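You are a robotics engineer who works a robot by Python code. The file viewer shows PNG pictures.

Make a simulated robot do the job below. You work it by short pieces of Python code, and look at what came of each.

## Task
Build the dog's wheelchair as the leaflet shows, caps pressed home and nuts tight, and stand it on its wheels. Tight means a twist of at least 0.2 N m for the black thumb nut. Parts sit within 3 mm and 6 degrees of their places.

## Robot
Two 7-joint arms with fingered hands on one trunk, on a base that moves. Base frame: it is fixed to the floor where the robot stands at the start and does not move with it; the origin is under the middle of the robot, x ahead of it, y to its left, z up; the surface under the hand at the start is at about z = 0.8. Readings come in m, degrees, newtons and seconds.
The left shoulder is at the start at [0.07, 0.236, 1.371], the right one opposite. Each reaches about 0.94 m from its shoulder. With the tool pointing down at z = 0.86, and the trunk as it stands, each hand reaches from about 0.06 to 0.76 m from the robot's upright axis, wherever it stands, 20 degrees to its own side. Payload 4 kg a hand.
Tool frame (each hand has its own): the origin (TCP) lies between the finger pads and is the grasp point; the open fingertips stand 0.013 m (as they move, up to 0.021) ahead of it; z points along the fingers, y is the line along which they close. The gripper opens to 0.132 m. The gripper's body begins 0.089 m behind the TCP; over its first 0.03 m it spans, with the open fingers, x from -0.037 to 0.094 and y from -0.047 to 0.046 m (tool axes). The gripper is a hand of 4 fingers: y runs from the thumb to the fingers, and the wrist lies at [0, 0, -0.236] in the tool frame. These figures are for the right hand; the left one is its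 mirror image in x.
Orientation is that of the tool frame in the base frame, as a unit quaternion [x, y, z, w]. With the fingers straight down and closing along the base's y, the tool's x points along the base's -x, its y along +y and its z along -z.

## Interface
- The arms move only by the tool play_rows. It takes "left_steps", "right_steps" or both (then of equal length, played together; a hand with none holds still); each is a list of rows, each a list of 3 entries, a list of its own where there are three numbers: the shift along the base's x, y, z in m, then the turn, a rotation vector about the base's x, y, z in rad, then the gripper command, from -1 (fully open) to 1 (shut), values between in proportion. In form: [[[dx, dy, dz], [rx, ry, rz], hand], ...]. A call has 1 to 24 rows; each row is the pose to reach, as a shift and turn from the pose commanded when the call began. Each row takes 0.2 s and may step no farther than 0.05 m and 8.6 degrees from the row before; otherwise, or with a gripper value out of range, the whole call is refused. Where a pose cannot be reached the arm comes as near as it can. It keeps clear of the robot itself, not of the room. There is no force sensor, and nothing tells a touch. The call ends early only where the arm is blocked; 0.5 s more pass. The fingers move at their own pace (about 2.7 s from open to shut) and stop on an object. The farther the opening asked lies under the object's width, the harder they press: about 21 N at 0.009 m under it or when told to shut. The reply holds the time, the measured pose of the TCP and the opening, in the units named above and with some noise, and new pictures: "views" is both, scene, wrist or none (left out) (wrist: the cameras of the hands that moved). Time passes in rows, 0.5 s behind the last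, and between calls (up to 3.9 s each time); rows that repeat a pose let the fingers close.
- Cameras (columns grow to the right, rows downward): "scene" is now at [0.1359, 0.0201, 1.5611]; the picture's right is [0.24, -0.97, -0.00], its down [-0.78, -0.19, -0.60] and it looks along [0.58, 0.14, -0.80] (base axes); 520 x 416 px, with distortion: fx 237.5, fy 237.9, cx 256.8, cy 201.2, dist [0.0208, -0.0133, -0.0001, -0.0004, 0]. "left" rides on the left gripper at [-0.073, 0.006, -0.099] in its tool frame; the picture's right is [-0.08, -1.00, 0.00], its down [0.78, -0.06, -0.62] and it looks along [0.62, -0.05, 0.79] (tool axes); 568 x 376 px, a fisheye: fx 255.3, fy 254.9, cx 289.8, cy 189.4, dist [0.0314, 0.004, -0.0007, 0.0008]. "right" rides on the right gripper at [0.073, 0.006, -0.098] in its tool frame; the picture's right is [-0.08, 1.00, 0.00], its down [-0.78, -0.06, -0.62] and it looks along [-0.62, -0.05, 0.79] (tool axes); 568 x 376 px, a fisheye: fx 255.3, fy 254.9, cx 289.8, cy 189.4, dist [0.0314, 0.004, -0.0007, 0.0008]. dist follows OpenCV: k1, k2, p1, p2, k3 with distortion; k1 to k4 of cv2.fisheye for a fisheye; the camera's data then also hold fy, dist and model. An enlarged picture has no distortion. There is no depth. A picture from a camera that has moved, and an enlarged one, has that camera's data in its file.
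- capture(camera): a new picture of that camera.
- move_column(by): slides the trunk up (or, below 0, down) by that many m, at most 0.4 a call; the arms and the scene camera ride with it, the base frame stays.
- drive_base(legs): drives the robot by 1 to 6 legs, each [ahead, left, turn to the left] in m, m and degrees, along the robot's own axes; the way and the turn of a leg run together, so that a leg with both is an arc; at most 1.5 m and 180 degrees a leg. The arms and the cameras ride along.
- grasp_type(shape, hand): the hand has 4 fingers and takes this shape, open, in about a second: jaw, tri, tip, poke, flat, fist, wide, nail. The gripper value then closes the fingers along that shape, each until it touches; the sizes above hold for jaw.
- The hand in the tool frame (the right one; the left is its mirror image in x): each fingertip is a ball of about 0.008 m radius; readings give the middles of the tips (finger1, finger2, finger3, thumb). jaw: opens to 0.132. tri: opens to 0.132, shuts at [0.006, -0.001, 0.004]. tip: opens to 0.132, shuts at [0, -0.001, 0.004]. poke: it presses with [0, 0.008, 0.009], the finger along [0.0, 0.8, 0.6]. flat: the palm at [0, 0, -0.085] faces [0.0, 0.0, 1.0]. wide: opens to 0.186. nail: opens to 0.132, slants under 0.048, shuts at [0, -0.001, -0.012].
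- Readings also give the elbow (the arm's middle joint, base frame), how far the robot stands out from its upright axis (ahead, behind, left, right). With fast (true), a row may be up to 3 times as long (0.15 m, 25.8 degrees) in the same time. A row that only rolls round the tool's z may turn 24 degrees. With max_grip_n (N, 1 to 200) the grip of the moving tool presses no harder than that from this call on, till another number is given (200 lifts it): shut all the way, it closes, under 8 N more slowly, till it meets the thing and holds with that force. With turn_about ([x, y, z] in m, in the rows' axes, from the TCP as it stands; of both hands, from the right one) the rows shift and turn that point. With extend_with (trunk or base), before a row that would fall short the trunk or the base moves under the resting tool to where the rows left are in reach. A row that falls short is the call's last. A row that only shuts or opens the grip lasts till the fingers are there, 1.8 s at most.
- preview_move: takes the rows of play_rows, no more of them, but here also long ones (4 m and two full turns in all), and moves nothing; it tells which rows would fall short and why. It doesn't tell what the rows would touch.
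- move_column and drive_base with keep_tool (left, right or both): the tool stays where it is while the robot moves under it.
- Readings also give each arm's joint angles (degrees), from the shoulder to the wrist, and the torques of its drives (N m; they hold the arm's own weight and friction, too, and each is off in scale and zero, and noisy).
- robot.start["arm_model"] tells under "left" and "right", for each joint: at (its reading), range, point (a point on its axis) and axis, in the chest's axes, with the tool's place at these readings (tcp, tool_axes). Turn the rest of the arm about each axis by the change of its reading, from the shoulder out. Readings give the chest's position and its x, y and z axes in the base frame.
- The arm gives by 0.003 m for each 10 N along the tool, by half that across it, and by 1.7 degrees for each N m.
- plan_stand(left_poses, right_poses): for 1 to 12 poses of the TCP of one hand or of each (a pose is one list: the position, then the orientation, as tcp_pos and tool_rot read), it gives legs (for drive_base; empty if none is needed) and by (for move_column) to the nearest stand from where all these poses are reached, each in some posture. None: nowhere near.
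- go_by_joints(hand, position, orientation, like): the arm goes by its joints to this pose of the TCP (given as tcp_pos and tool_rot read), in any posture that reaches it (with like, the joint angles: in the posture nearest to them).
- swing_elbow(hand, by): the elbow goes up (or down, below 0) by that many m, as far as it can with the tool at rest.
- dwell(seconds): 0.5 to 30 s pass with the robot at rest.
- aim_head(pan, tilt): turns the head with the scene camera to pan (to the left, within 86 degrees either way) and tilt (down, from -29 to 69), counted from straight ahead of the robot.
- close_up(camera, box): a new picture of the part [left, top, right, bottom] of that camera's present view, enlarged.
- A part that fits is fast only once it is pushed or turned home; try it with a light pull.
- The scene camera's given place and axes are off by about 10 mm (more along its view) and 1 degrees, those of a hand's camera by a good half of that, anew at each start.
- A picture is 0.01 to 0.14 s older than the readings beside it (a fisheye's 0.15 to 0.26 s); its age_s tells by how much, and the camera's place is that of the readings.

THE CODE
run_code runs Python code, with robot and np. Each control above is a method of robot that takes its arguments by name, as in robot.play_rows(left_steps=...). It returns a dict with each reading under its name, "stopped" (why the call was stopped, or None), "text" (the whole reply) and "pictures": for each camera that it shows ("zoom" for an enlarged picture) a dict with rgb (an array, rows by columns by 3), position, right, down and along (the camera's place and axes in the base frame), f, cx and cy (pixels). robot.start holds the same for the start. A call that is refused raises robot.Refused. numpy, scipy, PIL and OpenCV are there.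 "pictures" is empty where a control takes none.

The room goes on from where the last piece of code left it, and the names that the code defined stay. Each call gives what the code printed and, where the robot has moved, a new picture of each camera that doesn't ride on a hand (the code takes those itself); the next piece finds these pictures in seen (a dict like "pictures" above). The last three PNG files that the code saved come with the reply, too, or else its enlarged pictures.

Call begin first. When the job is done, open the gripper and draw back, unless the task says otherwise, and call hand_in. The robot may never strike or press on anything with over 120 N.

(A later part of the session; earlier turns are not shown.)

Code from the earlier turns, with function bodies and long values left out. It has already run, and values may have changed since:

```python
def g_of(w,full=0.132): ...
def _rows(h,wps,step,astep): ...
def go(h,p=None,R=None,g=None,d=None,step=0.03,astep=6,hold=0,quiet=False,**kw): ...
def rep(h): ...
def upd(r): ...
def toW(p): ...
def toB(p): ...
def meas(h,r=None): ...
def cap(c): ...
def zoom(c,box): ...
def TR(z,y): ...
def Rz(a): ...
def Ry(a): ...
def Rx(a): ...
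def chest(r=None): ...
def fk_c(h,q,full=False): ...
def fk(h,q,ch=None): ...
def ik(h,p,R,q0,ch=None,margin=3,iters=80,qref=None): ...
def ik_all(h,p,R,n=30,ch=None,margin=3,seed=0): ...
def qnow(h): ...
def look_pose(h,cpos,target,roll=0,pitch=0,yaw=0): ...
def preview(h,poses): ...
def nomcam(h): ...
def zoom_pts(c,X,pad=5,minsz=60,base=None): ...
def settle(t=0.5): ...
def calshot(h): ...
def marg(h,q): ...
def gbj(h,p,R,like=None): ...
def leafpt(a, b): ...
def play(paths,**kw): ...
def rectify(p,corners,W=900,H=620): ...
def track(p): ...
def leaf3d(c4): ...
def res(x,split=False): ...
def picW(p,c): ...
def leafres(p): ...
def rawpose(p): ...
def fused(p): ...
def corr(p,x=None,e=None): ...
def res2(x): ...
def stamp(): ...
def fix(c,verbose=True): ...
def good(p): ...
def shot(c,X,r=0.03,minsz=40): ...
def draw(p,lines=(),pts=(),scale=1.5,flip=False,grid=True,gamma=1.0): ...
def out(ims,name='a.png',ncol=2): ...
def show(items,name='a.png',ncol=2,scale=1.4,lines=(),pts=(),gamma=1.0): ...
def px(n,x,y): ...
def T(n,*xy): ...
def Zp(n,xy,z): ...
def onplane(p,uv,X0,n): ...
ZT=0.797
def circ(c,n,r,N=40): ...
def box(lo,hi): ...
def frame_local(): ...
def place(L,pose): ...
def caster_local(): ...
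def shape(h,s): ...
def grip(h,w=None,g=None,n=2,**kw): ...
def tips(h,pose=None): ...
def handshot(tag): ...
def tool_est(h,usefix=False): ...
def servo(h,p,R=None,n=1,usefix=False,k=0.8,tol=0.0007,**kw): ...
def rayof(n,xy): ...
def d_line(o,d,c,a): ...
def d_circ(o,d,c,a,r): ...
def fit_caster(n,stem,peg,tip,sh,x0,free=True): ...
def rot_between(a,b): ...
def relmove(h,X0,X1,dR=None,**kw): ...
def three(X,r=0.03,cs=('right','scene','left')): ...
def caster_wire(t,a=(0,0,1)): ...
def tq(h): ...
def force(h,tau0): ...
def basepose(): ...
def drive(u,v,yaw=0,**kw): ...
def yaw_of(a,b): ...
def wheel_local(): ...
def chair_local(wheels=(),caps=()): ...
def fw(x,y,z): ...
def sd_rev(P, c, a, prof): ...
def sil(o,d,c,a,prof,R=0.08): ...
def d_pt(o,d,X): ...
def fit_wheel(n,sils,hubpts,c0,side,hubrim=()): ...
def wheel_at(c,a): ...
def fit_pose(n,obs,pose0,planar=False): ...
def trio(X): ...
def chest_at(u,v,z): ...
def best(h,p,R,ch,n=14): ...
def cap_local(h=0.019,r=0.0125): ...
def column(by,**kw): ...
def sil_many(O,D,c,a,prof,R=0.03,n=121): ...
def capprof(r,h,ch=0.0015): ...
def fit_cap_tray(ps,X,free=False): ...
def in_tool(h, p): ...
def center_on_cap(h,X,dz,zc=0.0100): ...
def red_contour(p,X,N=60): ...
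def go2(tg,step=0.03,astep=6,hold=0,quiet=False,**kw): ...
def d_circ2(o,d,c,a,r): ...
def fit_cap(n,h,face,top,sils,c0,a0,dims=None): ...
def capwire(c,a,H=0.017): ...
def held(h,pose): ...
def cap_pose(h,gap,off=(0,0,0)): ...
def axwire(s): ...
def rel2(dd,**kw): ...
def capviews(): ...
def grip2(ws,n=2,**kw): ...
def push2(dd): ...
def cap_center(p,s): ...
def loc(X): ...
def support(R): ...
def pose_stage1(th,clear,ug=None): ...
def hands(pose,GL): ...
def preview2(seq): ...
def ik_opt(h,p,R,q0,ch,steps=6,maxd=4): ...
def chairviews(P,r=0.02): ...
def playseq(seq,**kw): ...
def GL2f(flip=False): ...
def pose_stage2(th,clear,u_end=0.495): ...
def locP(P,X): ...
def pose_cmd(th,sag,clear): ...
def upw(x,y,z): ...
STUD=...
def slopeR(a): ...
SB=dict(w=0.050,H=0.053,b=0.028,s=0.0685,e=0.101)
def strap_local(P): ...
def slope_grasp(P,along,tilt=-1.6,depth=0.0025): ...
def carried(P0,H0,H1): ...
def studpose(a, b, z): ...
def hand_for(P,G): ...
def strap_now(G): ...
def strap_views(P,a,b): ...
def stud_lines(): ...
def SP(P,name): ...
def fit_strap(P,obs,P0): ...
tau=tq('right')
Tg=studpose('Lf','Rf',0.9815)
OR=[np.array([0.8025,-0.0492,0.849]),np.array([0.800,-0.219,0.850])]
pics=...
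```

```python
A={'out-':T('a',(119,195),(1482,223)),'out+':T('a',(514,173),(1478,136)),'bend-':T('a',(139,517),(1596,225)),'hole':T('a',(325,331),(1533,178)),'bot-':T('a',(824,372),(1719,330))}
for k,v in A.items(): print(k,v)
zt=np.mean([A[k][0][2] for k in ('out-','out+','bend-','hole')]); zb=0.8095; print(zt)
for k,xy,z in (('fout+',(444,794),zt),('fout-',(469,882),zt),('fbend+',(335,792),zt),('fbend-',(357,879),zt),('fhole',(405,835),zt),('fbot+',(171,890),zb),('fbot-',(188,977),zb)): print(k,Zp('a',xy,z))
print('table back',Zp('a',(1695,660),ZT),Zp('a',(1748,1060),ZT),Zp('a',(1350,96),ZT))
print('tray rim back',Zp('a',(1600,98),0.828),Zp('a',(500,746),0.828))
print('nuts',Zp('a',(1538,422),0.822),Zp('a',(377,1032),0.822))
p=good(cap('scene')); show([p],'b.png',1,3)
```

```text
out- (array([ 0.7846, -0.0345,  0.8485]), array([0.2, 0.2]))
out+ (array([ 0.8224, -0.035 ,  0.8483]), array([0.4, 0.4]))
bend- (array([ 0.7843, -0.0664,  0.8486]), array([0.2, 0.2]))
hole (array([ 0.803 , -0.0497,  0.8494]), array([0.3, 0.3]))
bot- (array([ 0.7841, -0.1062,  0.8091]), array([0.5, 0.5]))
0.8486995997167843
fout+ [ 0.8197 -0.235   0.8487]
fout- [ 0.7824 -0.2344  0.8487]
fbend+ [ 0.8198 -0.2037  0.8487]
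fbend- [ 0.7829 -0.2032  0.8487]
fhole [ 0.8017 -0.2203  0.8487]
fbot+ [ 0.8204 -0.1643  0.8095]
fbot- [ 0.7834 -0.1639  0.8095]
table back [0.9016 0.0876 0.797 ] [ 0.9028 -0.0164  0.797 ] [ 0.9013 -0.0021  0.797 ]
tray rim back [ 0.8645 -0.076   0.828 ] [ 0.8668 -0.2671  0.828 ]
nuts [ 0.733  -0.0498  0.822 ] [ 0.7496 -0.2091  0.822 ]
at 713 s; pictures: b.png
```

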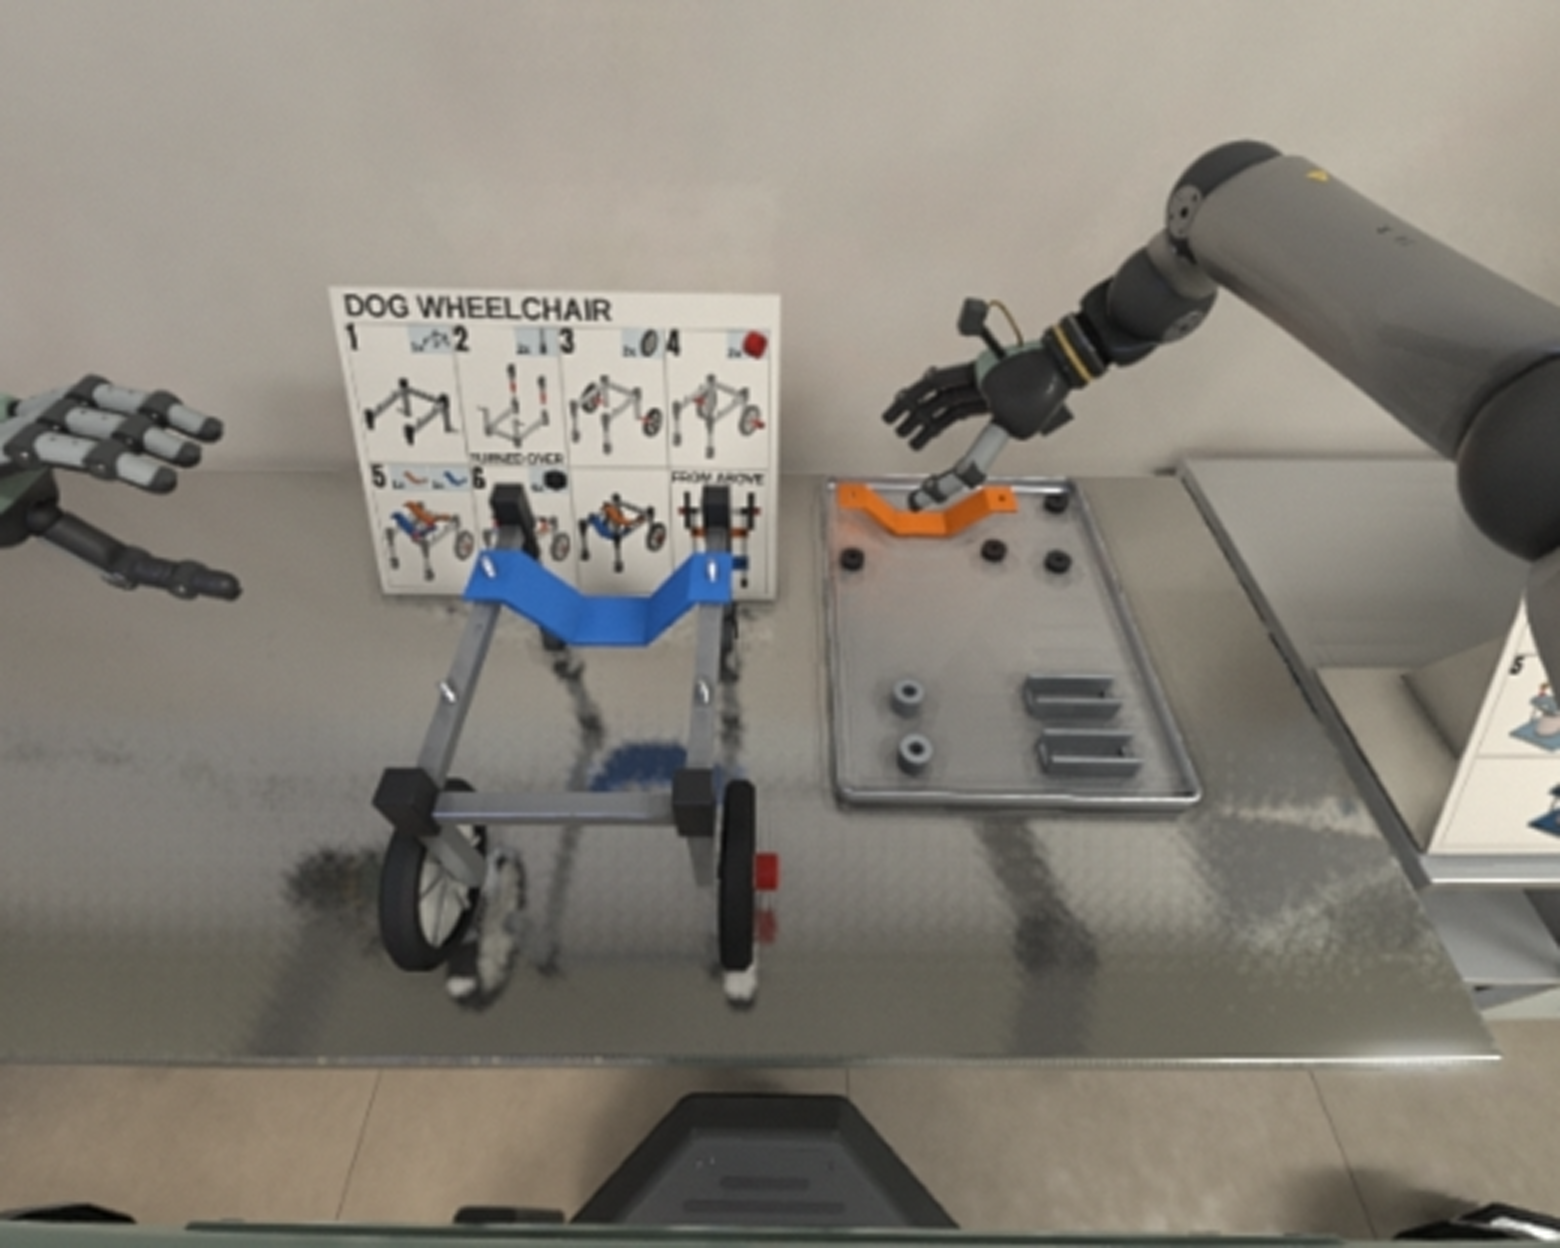

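```python
SO=dict(w=0.038,H=0.0395,b=0.0285,s=0.0685,e=0.100)
OP=(np.array([0.8027,-0.1348,0.8487]),Rz(-0.6))
GS=slope_grasp(SO,0.032,tilt=-2.0,depth=0.002)
for X in ([0,-0.0685,0],[0,-0.101,0],[0,-0.085,0.0165]): print(GS[1].inv().apply(np.array(X)-GS[0]).round(3))
Gp,GR=hand_for(OP,GS); print(Gp)
for cz in (1.19,1.14,1.10):
  for bu,bv in ((0.043,0.036),(0.055,0.0)):
    ch=chest_at(bu,bv,cz); q,e=ik_opt('right',Gp,GR,qnow('right'),ch); print(cz,bu,q.round(0),round(e,4),round(marg('right',q)))
print(preview('right',[(Gp,GR)]))
show(pics[:4],'b.png',2,1.2,lines=place(strap_local(SO),OP))
```

```text
[-0.073  0.002 -0.094]
[-0.096  0.003 -0.117]
[-0.073  0.003 -0.118]
[ 0.8041 -0.085   0.8331]
1.19 0.043 [  79.    8. -132.   12.   -5.   74.  162.] 0.0 10
1.19 0.055 [  83.   10. -123.   25.  -27.   62.  144.] 0.0 23
1.14 0.043 [  87.   12. -126.   23.  -27.   69.  145.] 0.0 21
1.14 0.055 [  89.   13. -117.   30.  -38.   60.  138.] 0.0 28
1.1 0.043 [  92.   14. -125.   29.  -31.   68.  145.] 0.0 22
1.1 0.055 [  92.   14. -115.   32.  -44.   60.  136.] 0.0 30
{'stopped': None, 'text': 'every row is in reach\nright fingertips at the last pose, as now bent (base frame): [[1.001, -0.022, 0.846], [0.997, -0.037, 0.829], [0.992, -0.053, 0.814], [0.894, -0.007, 0.828]]', 'every row is in reach': '', 'right fingertips at the last pose, as now bent (base frame)': [[1.001, -0.022, 0.846], [0.997, -0.037, 0.829], [0.992, -0.053, 0.814], [0.894, -0.007, 0.828]], 'pictures': {}}
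at 713 s; pictures: scene, b.png
```

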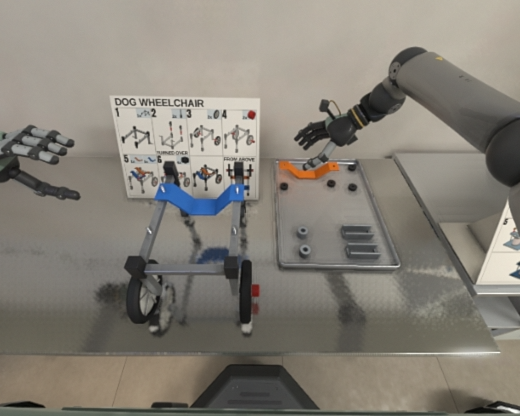

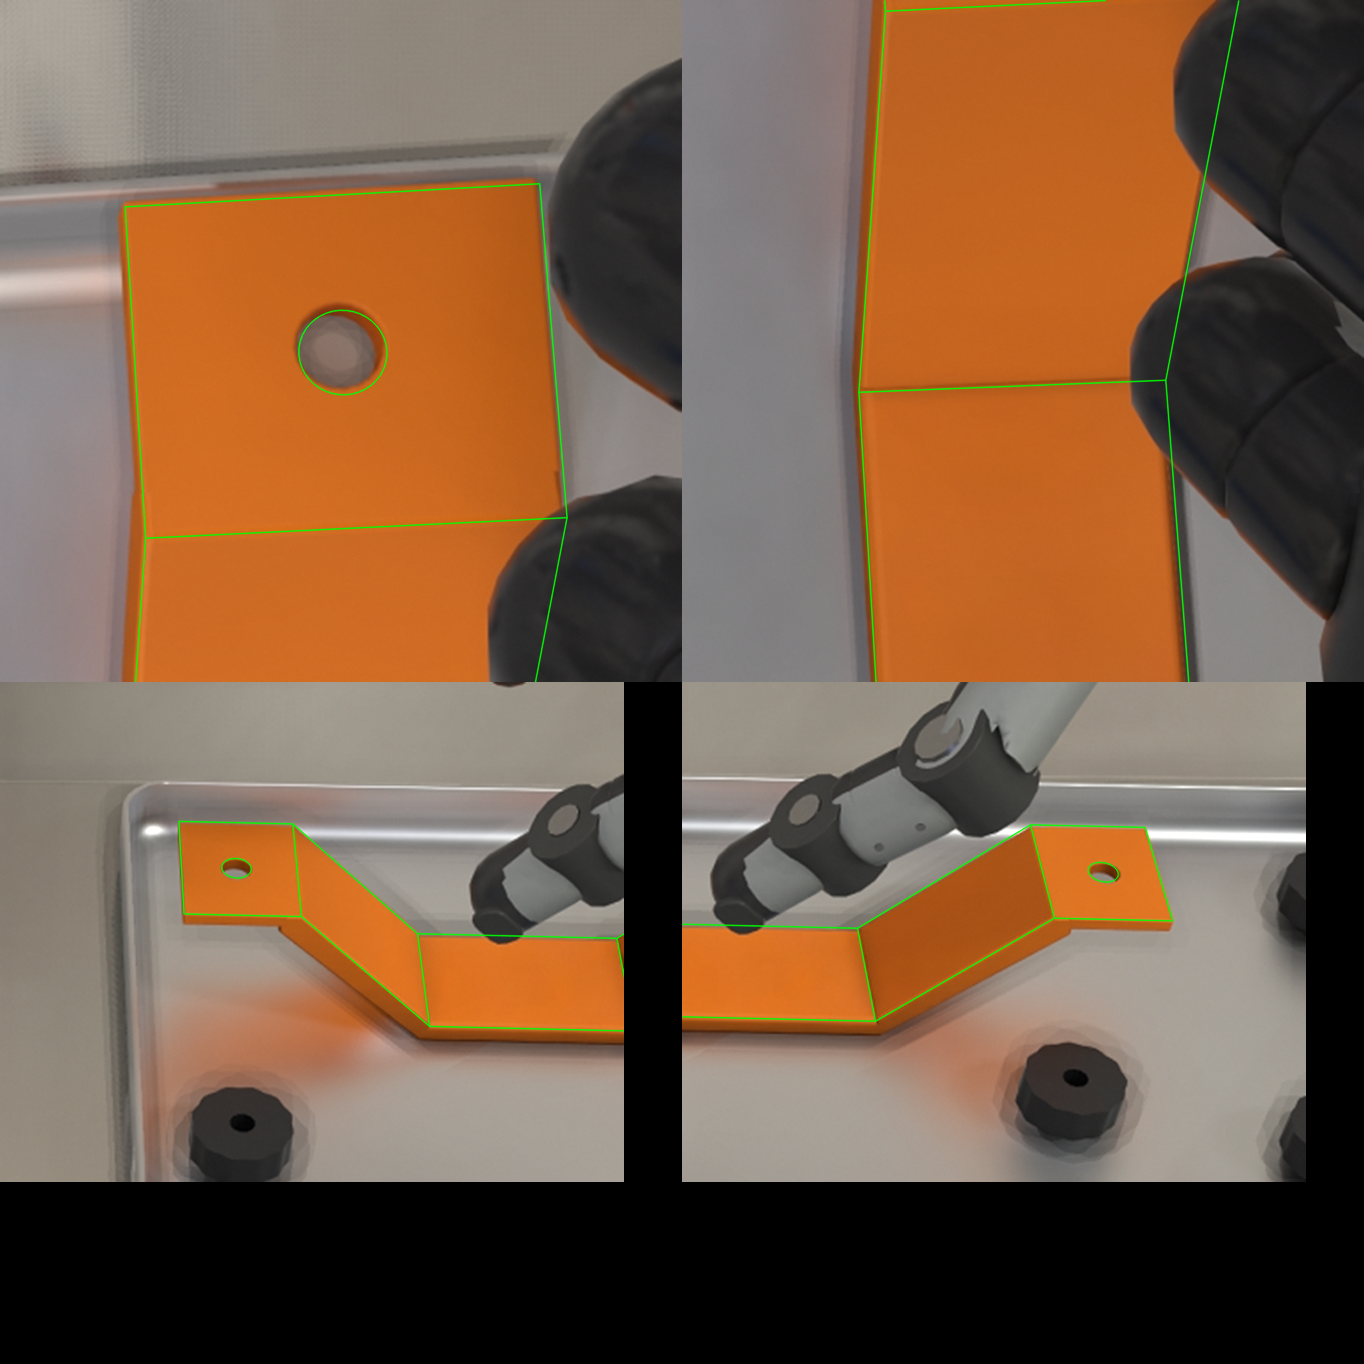

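```python
column(-0.07,keep_tool='both')
grip2({'right':0.055},n=2)
zt_=GR.apply([0,0,1])
go('right',Gp-0.045*zt_+[0,0,0.015],GR,step=0.015,quiet=True)
go('right',Gp-0.018*zt_+[0,0,0.002],GR,step=0.008); settle()
fix('scene')
pics=[shot('right',[Gp],0.05),shot('scene',[Gp],0.05),good(cap('right'))]
show(pics,'a.png',3,1.15,lines=place(strap_local(SO),OP))
```

```text
column None [0.0459 0.0375 1.1164] [-0.594, 0.346]
right t 721.6 pos [ 0.8022 -0.0978  0.8473] err mm [-1.1 -0.2 -0.6] rot err [-0.2  0.4  0.2] w 0.0552 q [91.2, 11.0, -123.6, 19.0, -44.7, 72.5, 131.5]
fix scene 130 [-0.74 -0.2  -0.53] [0.05 0.01 0.02] rms 0.055
at 722 s; pictures: scene, a.png
```

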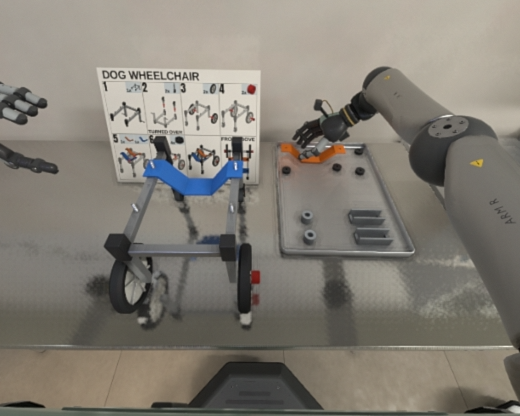

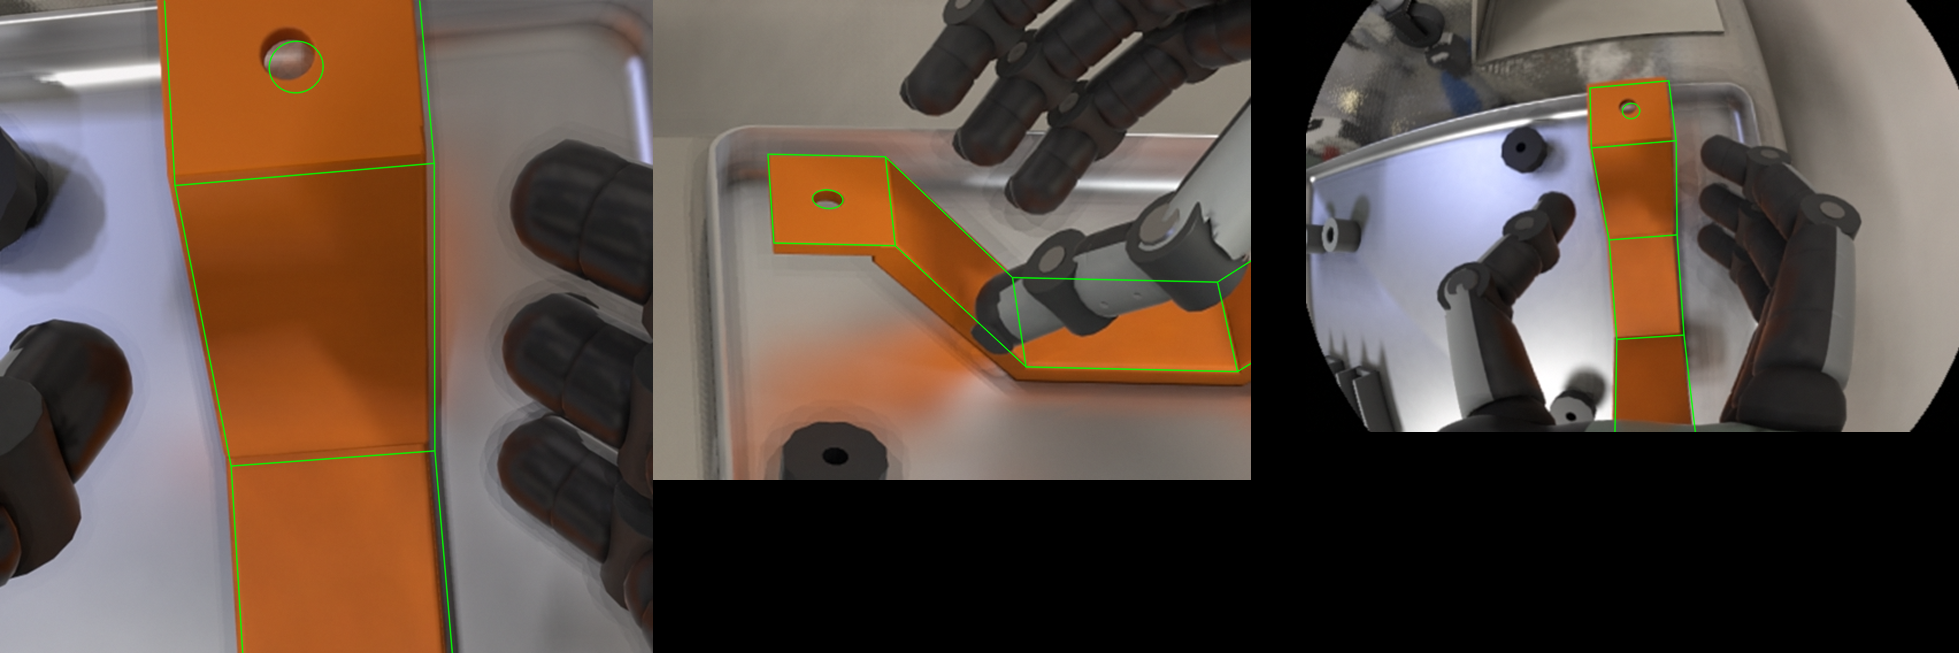

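```python
servo('right',Gp+[-0.0005,0.0005,0.0005],GR,n=1,step=0.005)
print([locP(OP,t).round(4).tolist() for t in tips('right')])
grip2({'right':0.041},n=2); grip2({'right':0.026},n=3); settle(); rep('right')
print([locP(OP,t).round(4).tolist() for t in tips('right')])
H_at=meas('right')
go('right',d=[-0.006,0,0.03],step=0.006,quiet=True); settle(1.0); rep('right')
GSm=(OP[1].inv().apply(H_at[0]-OP[0]),OP[1].inv()*H_at[1])
OP1=strap_now(GSm)
fix('scene')
pics=[shot('right',[Gp+[0,0.015,0.045]],0.05),shot('scene',[Gp+[0,0,0.03]],0.045),shot('scene',[Gp+[0,0,0.03],OR[1]+[0,0,0.03]],0.04)]
show(pics,'a.png',3,1.15,lines=place(strap_local(SO),OP1))
```

```text
right servo [ 0.8036 -0.0845  0.8336] err [-1.1  0.1  0.4] [ 0.23 -0.07  0.23] q [  89.5   10.  -121.8   18.3  -44.    70.7  131.4]
[[0.0336, 0.0692, -0.0003], [0.0336, 0.054, -0.0165], [0.0347, 0.0372, -0.0334], [-0.0383, 0.054, -0.0184]]
right t 728.4 pos [ 0.8021 -0.0842  0.8346] err mm [-1.5  0.3  1. ] rot err [ 0.3 -0.2  0.3] w 0.0336 q [89.5, 10.0, -121.7, 18.3, -44.0, 70.6, 131.4]
[[0.0231, 0.0701, -0.0007], [0.0232, 0.0541, -0.0174], [0.0231, 0.0376, -0.0333], [-0.0271, 0.053, -0.0169]]
right t 731.0 pos [ 0.7964 -0.0845  0.8628] err mm [-1.2  0.  -0.8] rot err [ 0.3 -0.2  0.3] w 0.0336 q [92.5, 11.2, -117.4, 20.8, -54.3, 67.7, 124.1]
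fix scene 130 [-0.71 -0.18 -0.53] [ 0.05 -0.    0.02] rms 0.052
at 731 s; pictures: scene, a.png
```

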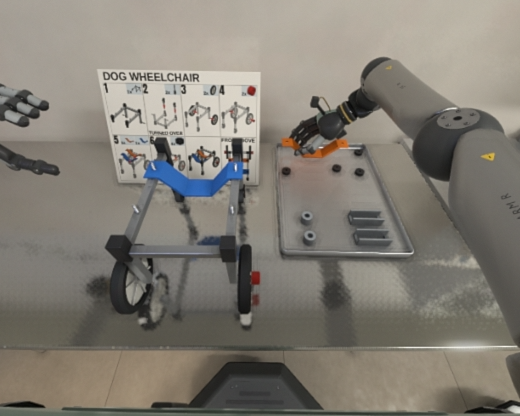

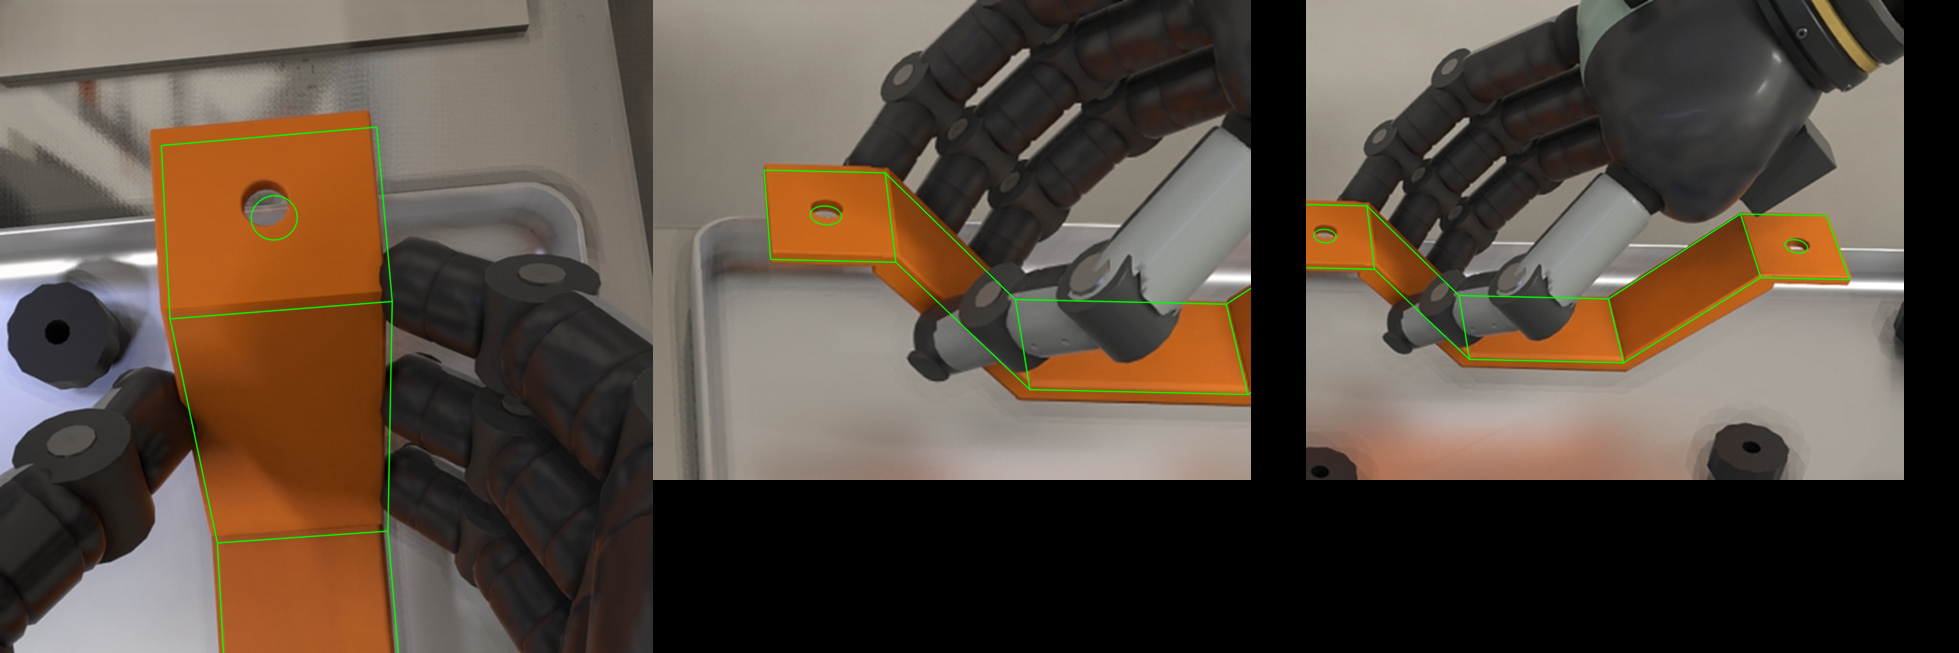

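```python
go('right',[0.74,-0.09,0.90],step=0.02,quiet=True)
go('right',[0.62,-0.09,0.93],step=0.025)
for cz in (1.25,1.33,1.40):
  for bu,bv in ((0.043,0.036),(-0.03,0.036),(-0.07,0.036),(-0.05,0.12)):
    ch=chest_at(bu,bv,cz); out=[]
    for z in (1.08,0.982):
        tp=hand_for(studpose('Lr','Rr',z),GSm); q,e=ik_opt('right',tp[0],tp[1],[56,16,-64,90,-56,-8,143],ch); out.append((q.round(0).tolist(),round(e,4),round(marg('right',q))))
    print(cz,bu,bv,out)
```

```text
right t 734.4 pos [ 0.6202 -0.089   0.9296] err mm [ 0.2  1.  -0.4] rot err [ 0.2 -0.1  0. ] w 0.0332 q [86.1, 51.7, -74.0, 95.1, -67.4, 27.7, 143.3]
1.25 0.043 0.036 [([60.0, 8.0, -50.0, 111.0, -83.0, -17.0, 171.0], np.float64(0.0216), 1), ([54.0, 13.0, -61.0, 112.0, -72.0, -23.0, 165.0], np.float64(0.0), 7)]
1.25 -0.03 0.036 [([69.0, 10.0, -56.0, 100.0, -77.0, -11.0, 167.0], np.float64(0.0), 5), ([63.0, 15.0, -66.0, 99.0, -64.0, -13.0, 158.0], np.float64(0.0), 14)]
1.25 -0.07 0.036 [([76.0, 12.0, -63.0, 93.0, -70.0, -3.0, 163.0], np.float64(0.0), 9), ([67.0, 14.0, -69.0, 91.0, -62.0, -8.0, 154.0], np.float64(0.0), 18)]
1.25 -0.05 0.12 [([73.0, 25.0, -59.0, 106.0, -72.0, 0.0, 165.0], np.float64(0.0), 7), ([65.0, 28.0, -68.0, 104.0, -62.0, -4.0, 156.0], np.float64(0.0), 16)]
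1.33 0.043 0.036 [([54.0, 11.0, -57.0, 112.0, -76.0, -24.0, 167.0], np.float64(0.0), 5), ([50.0, 17.0, -70.0, 107.0, -58.0, -24.0, 153.0], np.float64(0.0), 19)]
1.33 -0.03 0.036 [([65.0, 14.0, -65.0, 100.0, -66.0, -12.0, 160.0], np.float64(0.0), 12), ([56.0, 15.0, -71.0, 94.0, -56.0, -15.0, 148.0], np.float64(0.0), 24)]
1.33 -0.07 0.036 [([69.0, 13.0, -68.0, 91.0, -63.0, -7.0, 156.0], np.float64(0.0), 16), ([61.0, 14.0, -73.0, 86.0, -54.0, -9.0, 145.0], np.float64(0.0), 27)]
1.33 -0.05 0.12 [([67.0, 28.0, -67.0, 105.0, -63.0, -3.0, 158.0], np.float64(0.0), 14), ([59.0, 28.0, -73.0, 99.0, -54.0, -6.0, 146.0], np.float64(0.0), 26)]
1.4 0.043 0.036 [([52.0, 16.0, -68.0, 109.0, -61.0, -24.0, 158.0], np.float64(0.0), 14), ([44.0, 17.0, -73.0, 100.0, -49.0, -24.0, 140.0], np.float64(0.0), 32)]
1.4 -0.03 0.036 [([59.0, 15.0, -69.0, 96.0, -59.0, -14.0, 151.0], np.float64(0.0), 21), ([51.0, 15.0, -74.0, 87.0, -49.0, -14.0, 138.0], np.float64(0.0), 34)]
1.4 -0.07 0.036 [([63.0, 14.0, -72.0, 88.0, -57.0, -9.0, 148.0], np.float64(0.0), 24), ([54.0, 12.0, -74.0, 78.0, -50.0, -9.0, 135.0], np.float64(0.0), 34)]
1.4 -0.05 0.12 [([61.0, 28.0, -71.0, 101.0, -57.0, -6.0, 150.0], np.float64(0.0), 22), ([52.0, 26.0, -74.0, 92.0, -49.0, -7.0, 136.0], np.float64(0.0), 35)]
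at 734 s; pictures: scene
```

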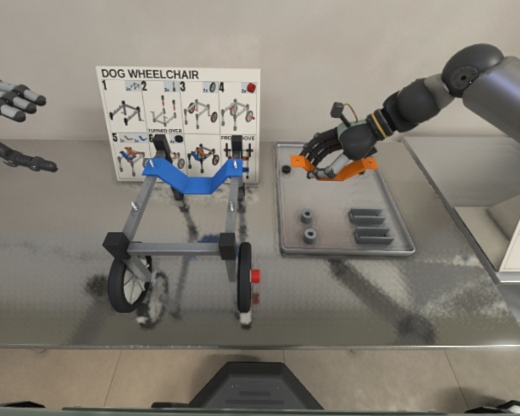

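```python
column(0.25,keep_tool='left')
drive(-0.05,0.06)
go('left',[0.42,0.39,1.08],TR([0,-0.94,-0.34],[0,-0.34,0.94]))
tp=hand_for(studpose('Lr','Rr',1.085),GSm)
r=go('right',[tp[0][0],-0.07,tp[0][2]+0.01],tp[1],step=0.025,quiet=True)
r=go('right',tp[0],tp[1],step=0.025,quiet=True)
tp=hand_for(studpose('Lr','Rr',1.018),GSm)
go('right',tp[0],tp[1],step=0.012); settle()
OP2=strap_now(GSm)
pics=strap_views(OP2,'Lr','Rr')
show(pics,'a.png',3,1.15,lines=place(strap_local(SO),OP2)+stud_lines())
```

```text
column None [0.0463 0.0354 1.3553] [-0.837, 0.103]
drive None (array([-0.053 ,  0.0602]), 0.40000000000000036)
left t 742.5 pos [0.4218 0.3887 1.0791] err mm [ 1.8 -1.3 -0.9] rot err [-0.1  0.2 -0.2] w 0.0995 q [94.0, 77.0, -119.4, 87.5, -35.5, 69.5, 31.0]
right t 749.7 pos [0.4417 0.2218 1.0028] err mm [-1.   2.2 -1.1] rot err [ 0.2 -0.1 -0.2] w 0.0331 q [68.0, 20.5, -84.1, 96.3, -46.0, -6.0, 154.1]
fix scene 125 [-0.14  0.43  0.47] [-0.02  0.02  0.01] rms 0.055
fix left 105 [ 0.11  0.4  -0.26] [0.01 0.   0.12] rms 0.06
at 750 s; pictures: scene, a.png
```

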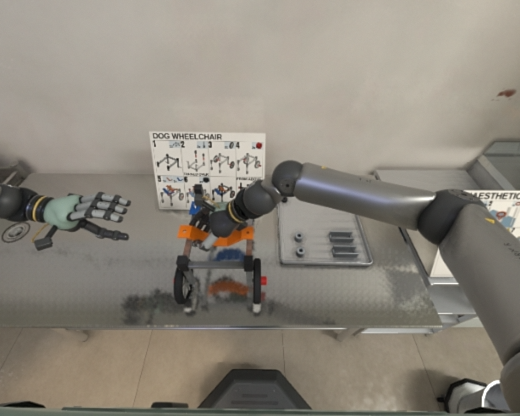

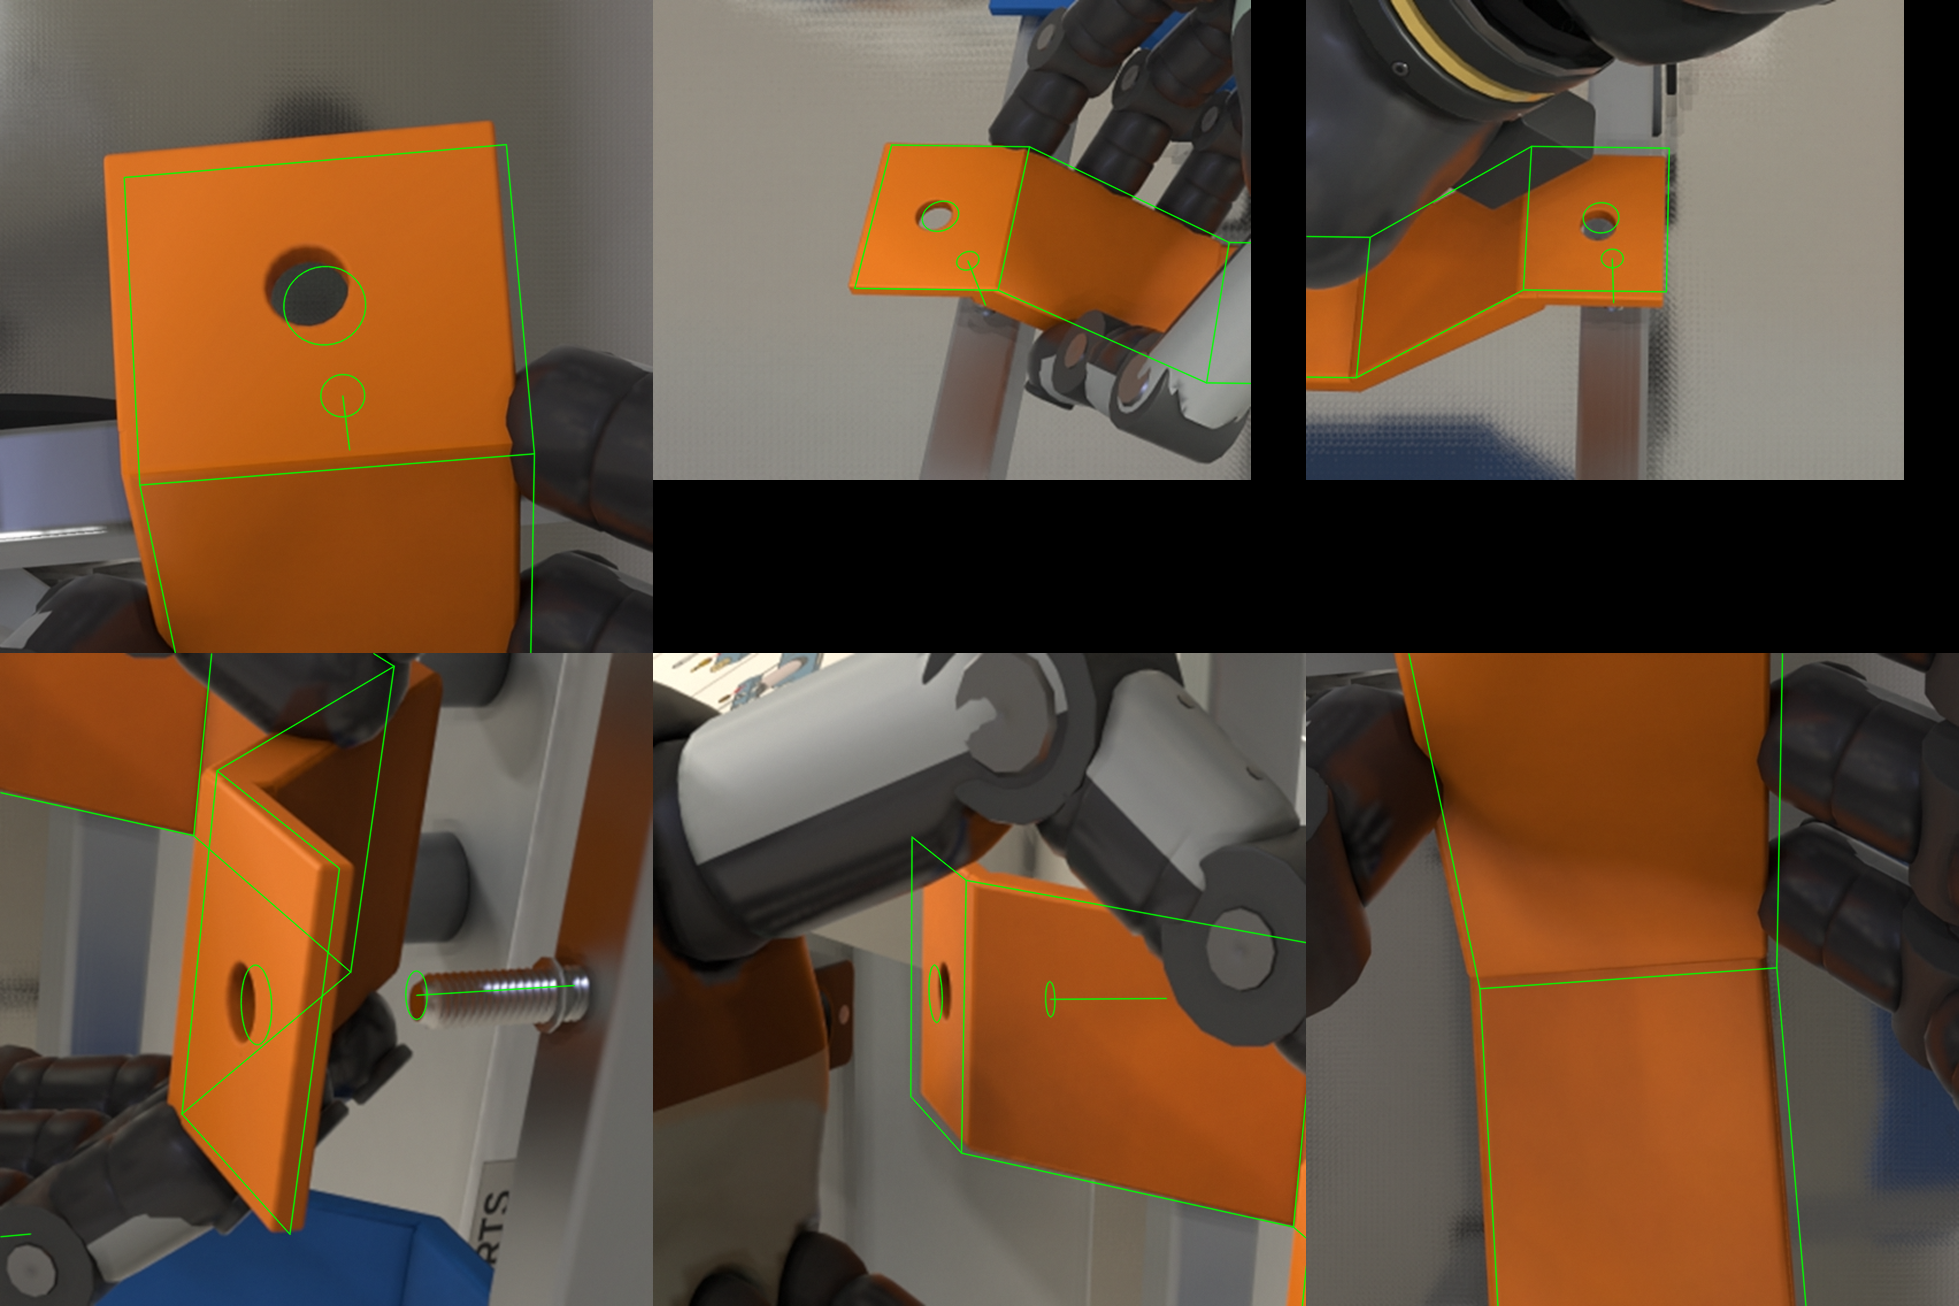

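```python
F=fit_strap(SO,[('out,L,+',(886,143)),('out,L,-',(849,286)),('bend,L,+',(1027,146)),('bend,L,-',(993,288)),('hole,L',(934,214)),('out,R,+',(1666,156)),('out,R,-',(1663,297)),('bend,R,-',(1521,295)),('hole,R',(1599,224)),('bot,R,-',(1355,380)),('bend,L,-',(203,770)),('out,L,-',(323,866)),('bend,L,+',(167,1103)),('out,L,+',(272,1229)),('hole,L',(240,1001)),('hole,R',(944,991)),('bend,R,+',(970,1149)),('out,R,+',(921,1093)),('bend,R,-',(974,875))],OP2)
print(onplane(*px('a',417,1001),STUD['Lr'],[0,1,0]))
STUD['Lr'][0]=0.4441; STUD['Rr'][0]=0.4452
Tg=studpose('Lr','Rr',1.003)
relmove('right',F[0],Tg[0],Tg[1]*F[1].inv(),step=0.004); settle()
pics=strap_views(Tg,'Lr','Rr')
show(pics,'a.png',3,1.15,lines=place(strap_local(SO),Tg)+stud_lines())
```

```text
pose [0.4424 0.1714 1.0172] [ 0.25 -0.11  1.29] res [0.3 0.1 0.4 0.2 0.4 0.4 0.3 0.1 0.2 1.  0.6 0.5 0.8 0.1 0.2 0.3 0.2 0.1 0.1]
holes [0.442  0.2564 1.0191] [0.4427 0.0864 1.0153]
[0.4442 0.2542 0.9972]
right t 751.3 pos [0.4456 0.2176 0.9891] err mm [0.8 0.6 0.5] rot err [ 0.  -0.1 -0.4] w 0.0331 q [67.6, 20.0, -84.8, 94.7, -46.5, -6.2, 153.3]
fix scene 128 [-0.11  0.19  0.33] [-0.01  0.01  0.  ] rms 0.051
fix left 105 [ 0.19  0.53 -0.26] [-0.01  0.03  0.08] rms 0.061
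at 752 s; pictures: scene, a.png
```

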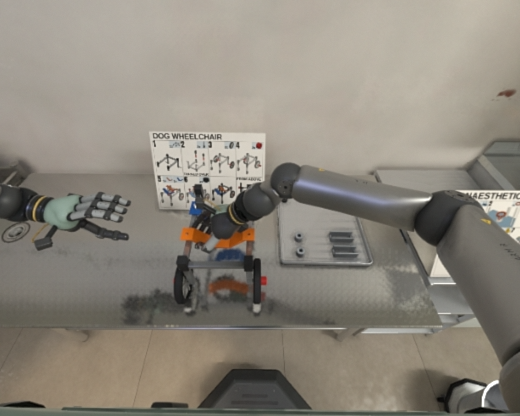

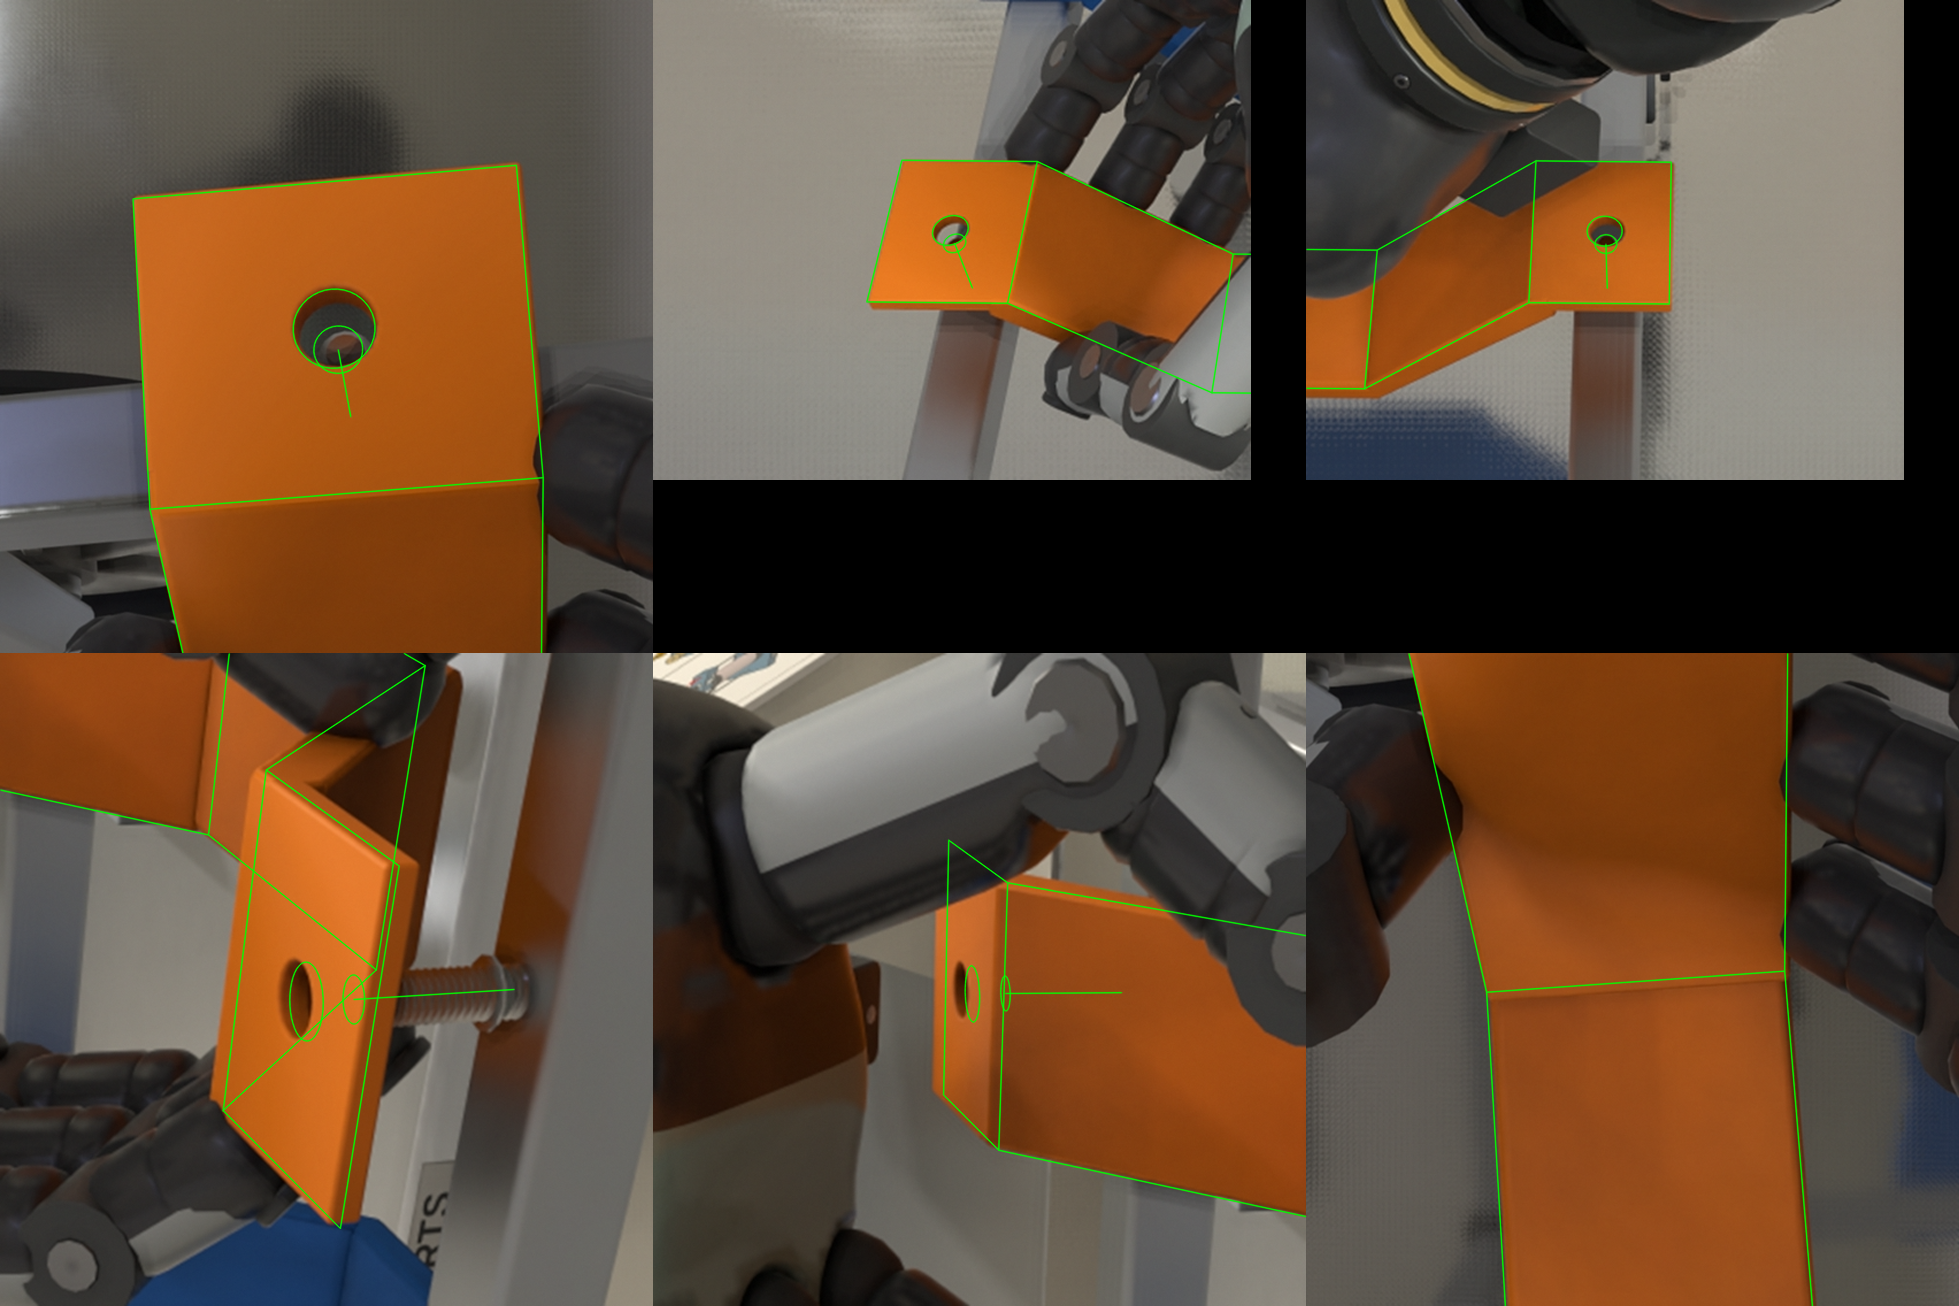

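```python
tau=tq('right')
go('right',d=[0.0006,0.0002,-0.011],step=0.002); settle(); print(force('right',tau))
Tg=studpose('Lr','Rr',0.993)
pics=strap_views(Tg,'Lr','Rr'); pics[5]=shot('left',[[0.375,0.18,0.99]],0.035)
show(pics,'a.png',3,1.15,lines=place(strap_local(SO),Tg)+stud_lines())
```

```text
right t 753.2 pos [0.4442 0.2187 0.9769] err mm [-1.2  1.5 -0.7] rot err [-0.1 -0.  -0.3] w 0.0332 q [66.6, 19.6, -85.3, 93.5, -45.6, -6.3, 151.8]
[ 0.1984 -0.0638 -0.4298]
fix scene 131 [-0.1   0.28  0.37] [-0.02  0.01  0.  ] rms 0.055
fix left 105 [ 0.1   0.4  -0.27] [0.01 0.01 0.12] rms 0.057
at 754 s; pictures: scene, a.png
```

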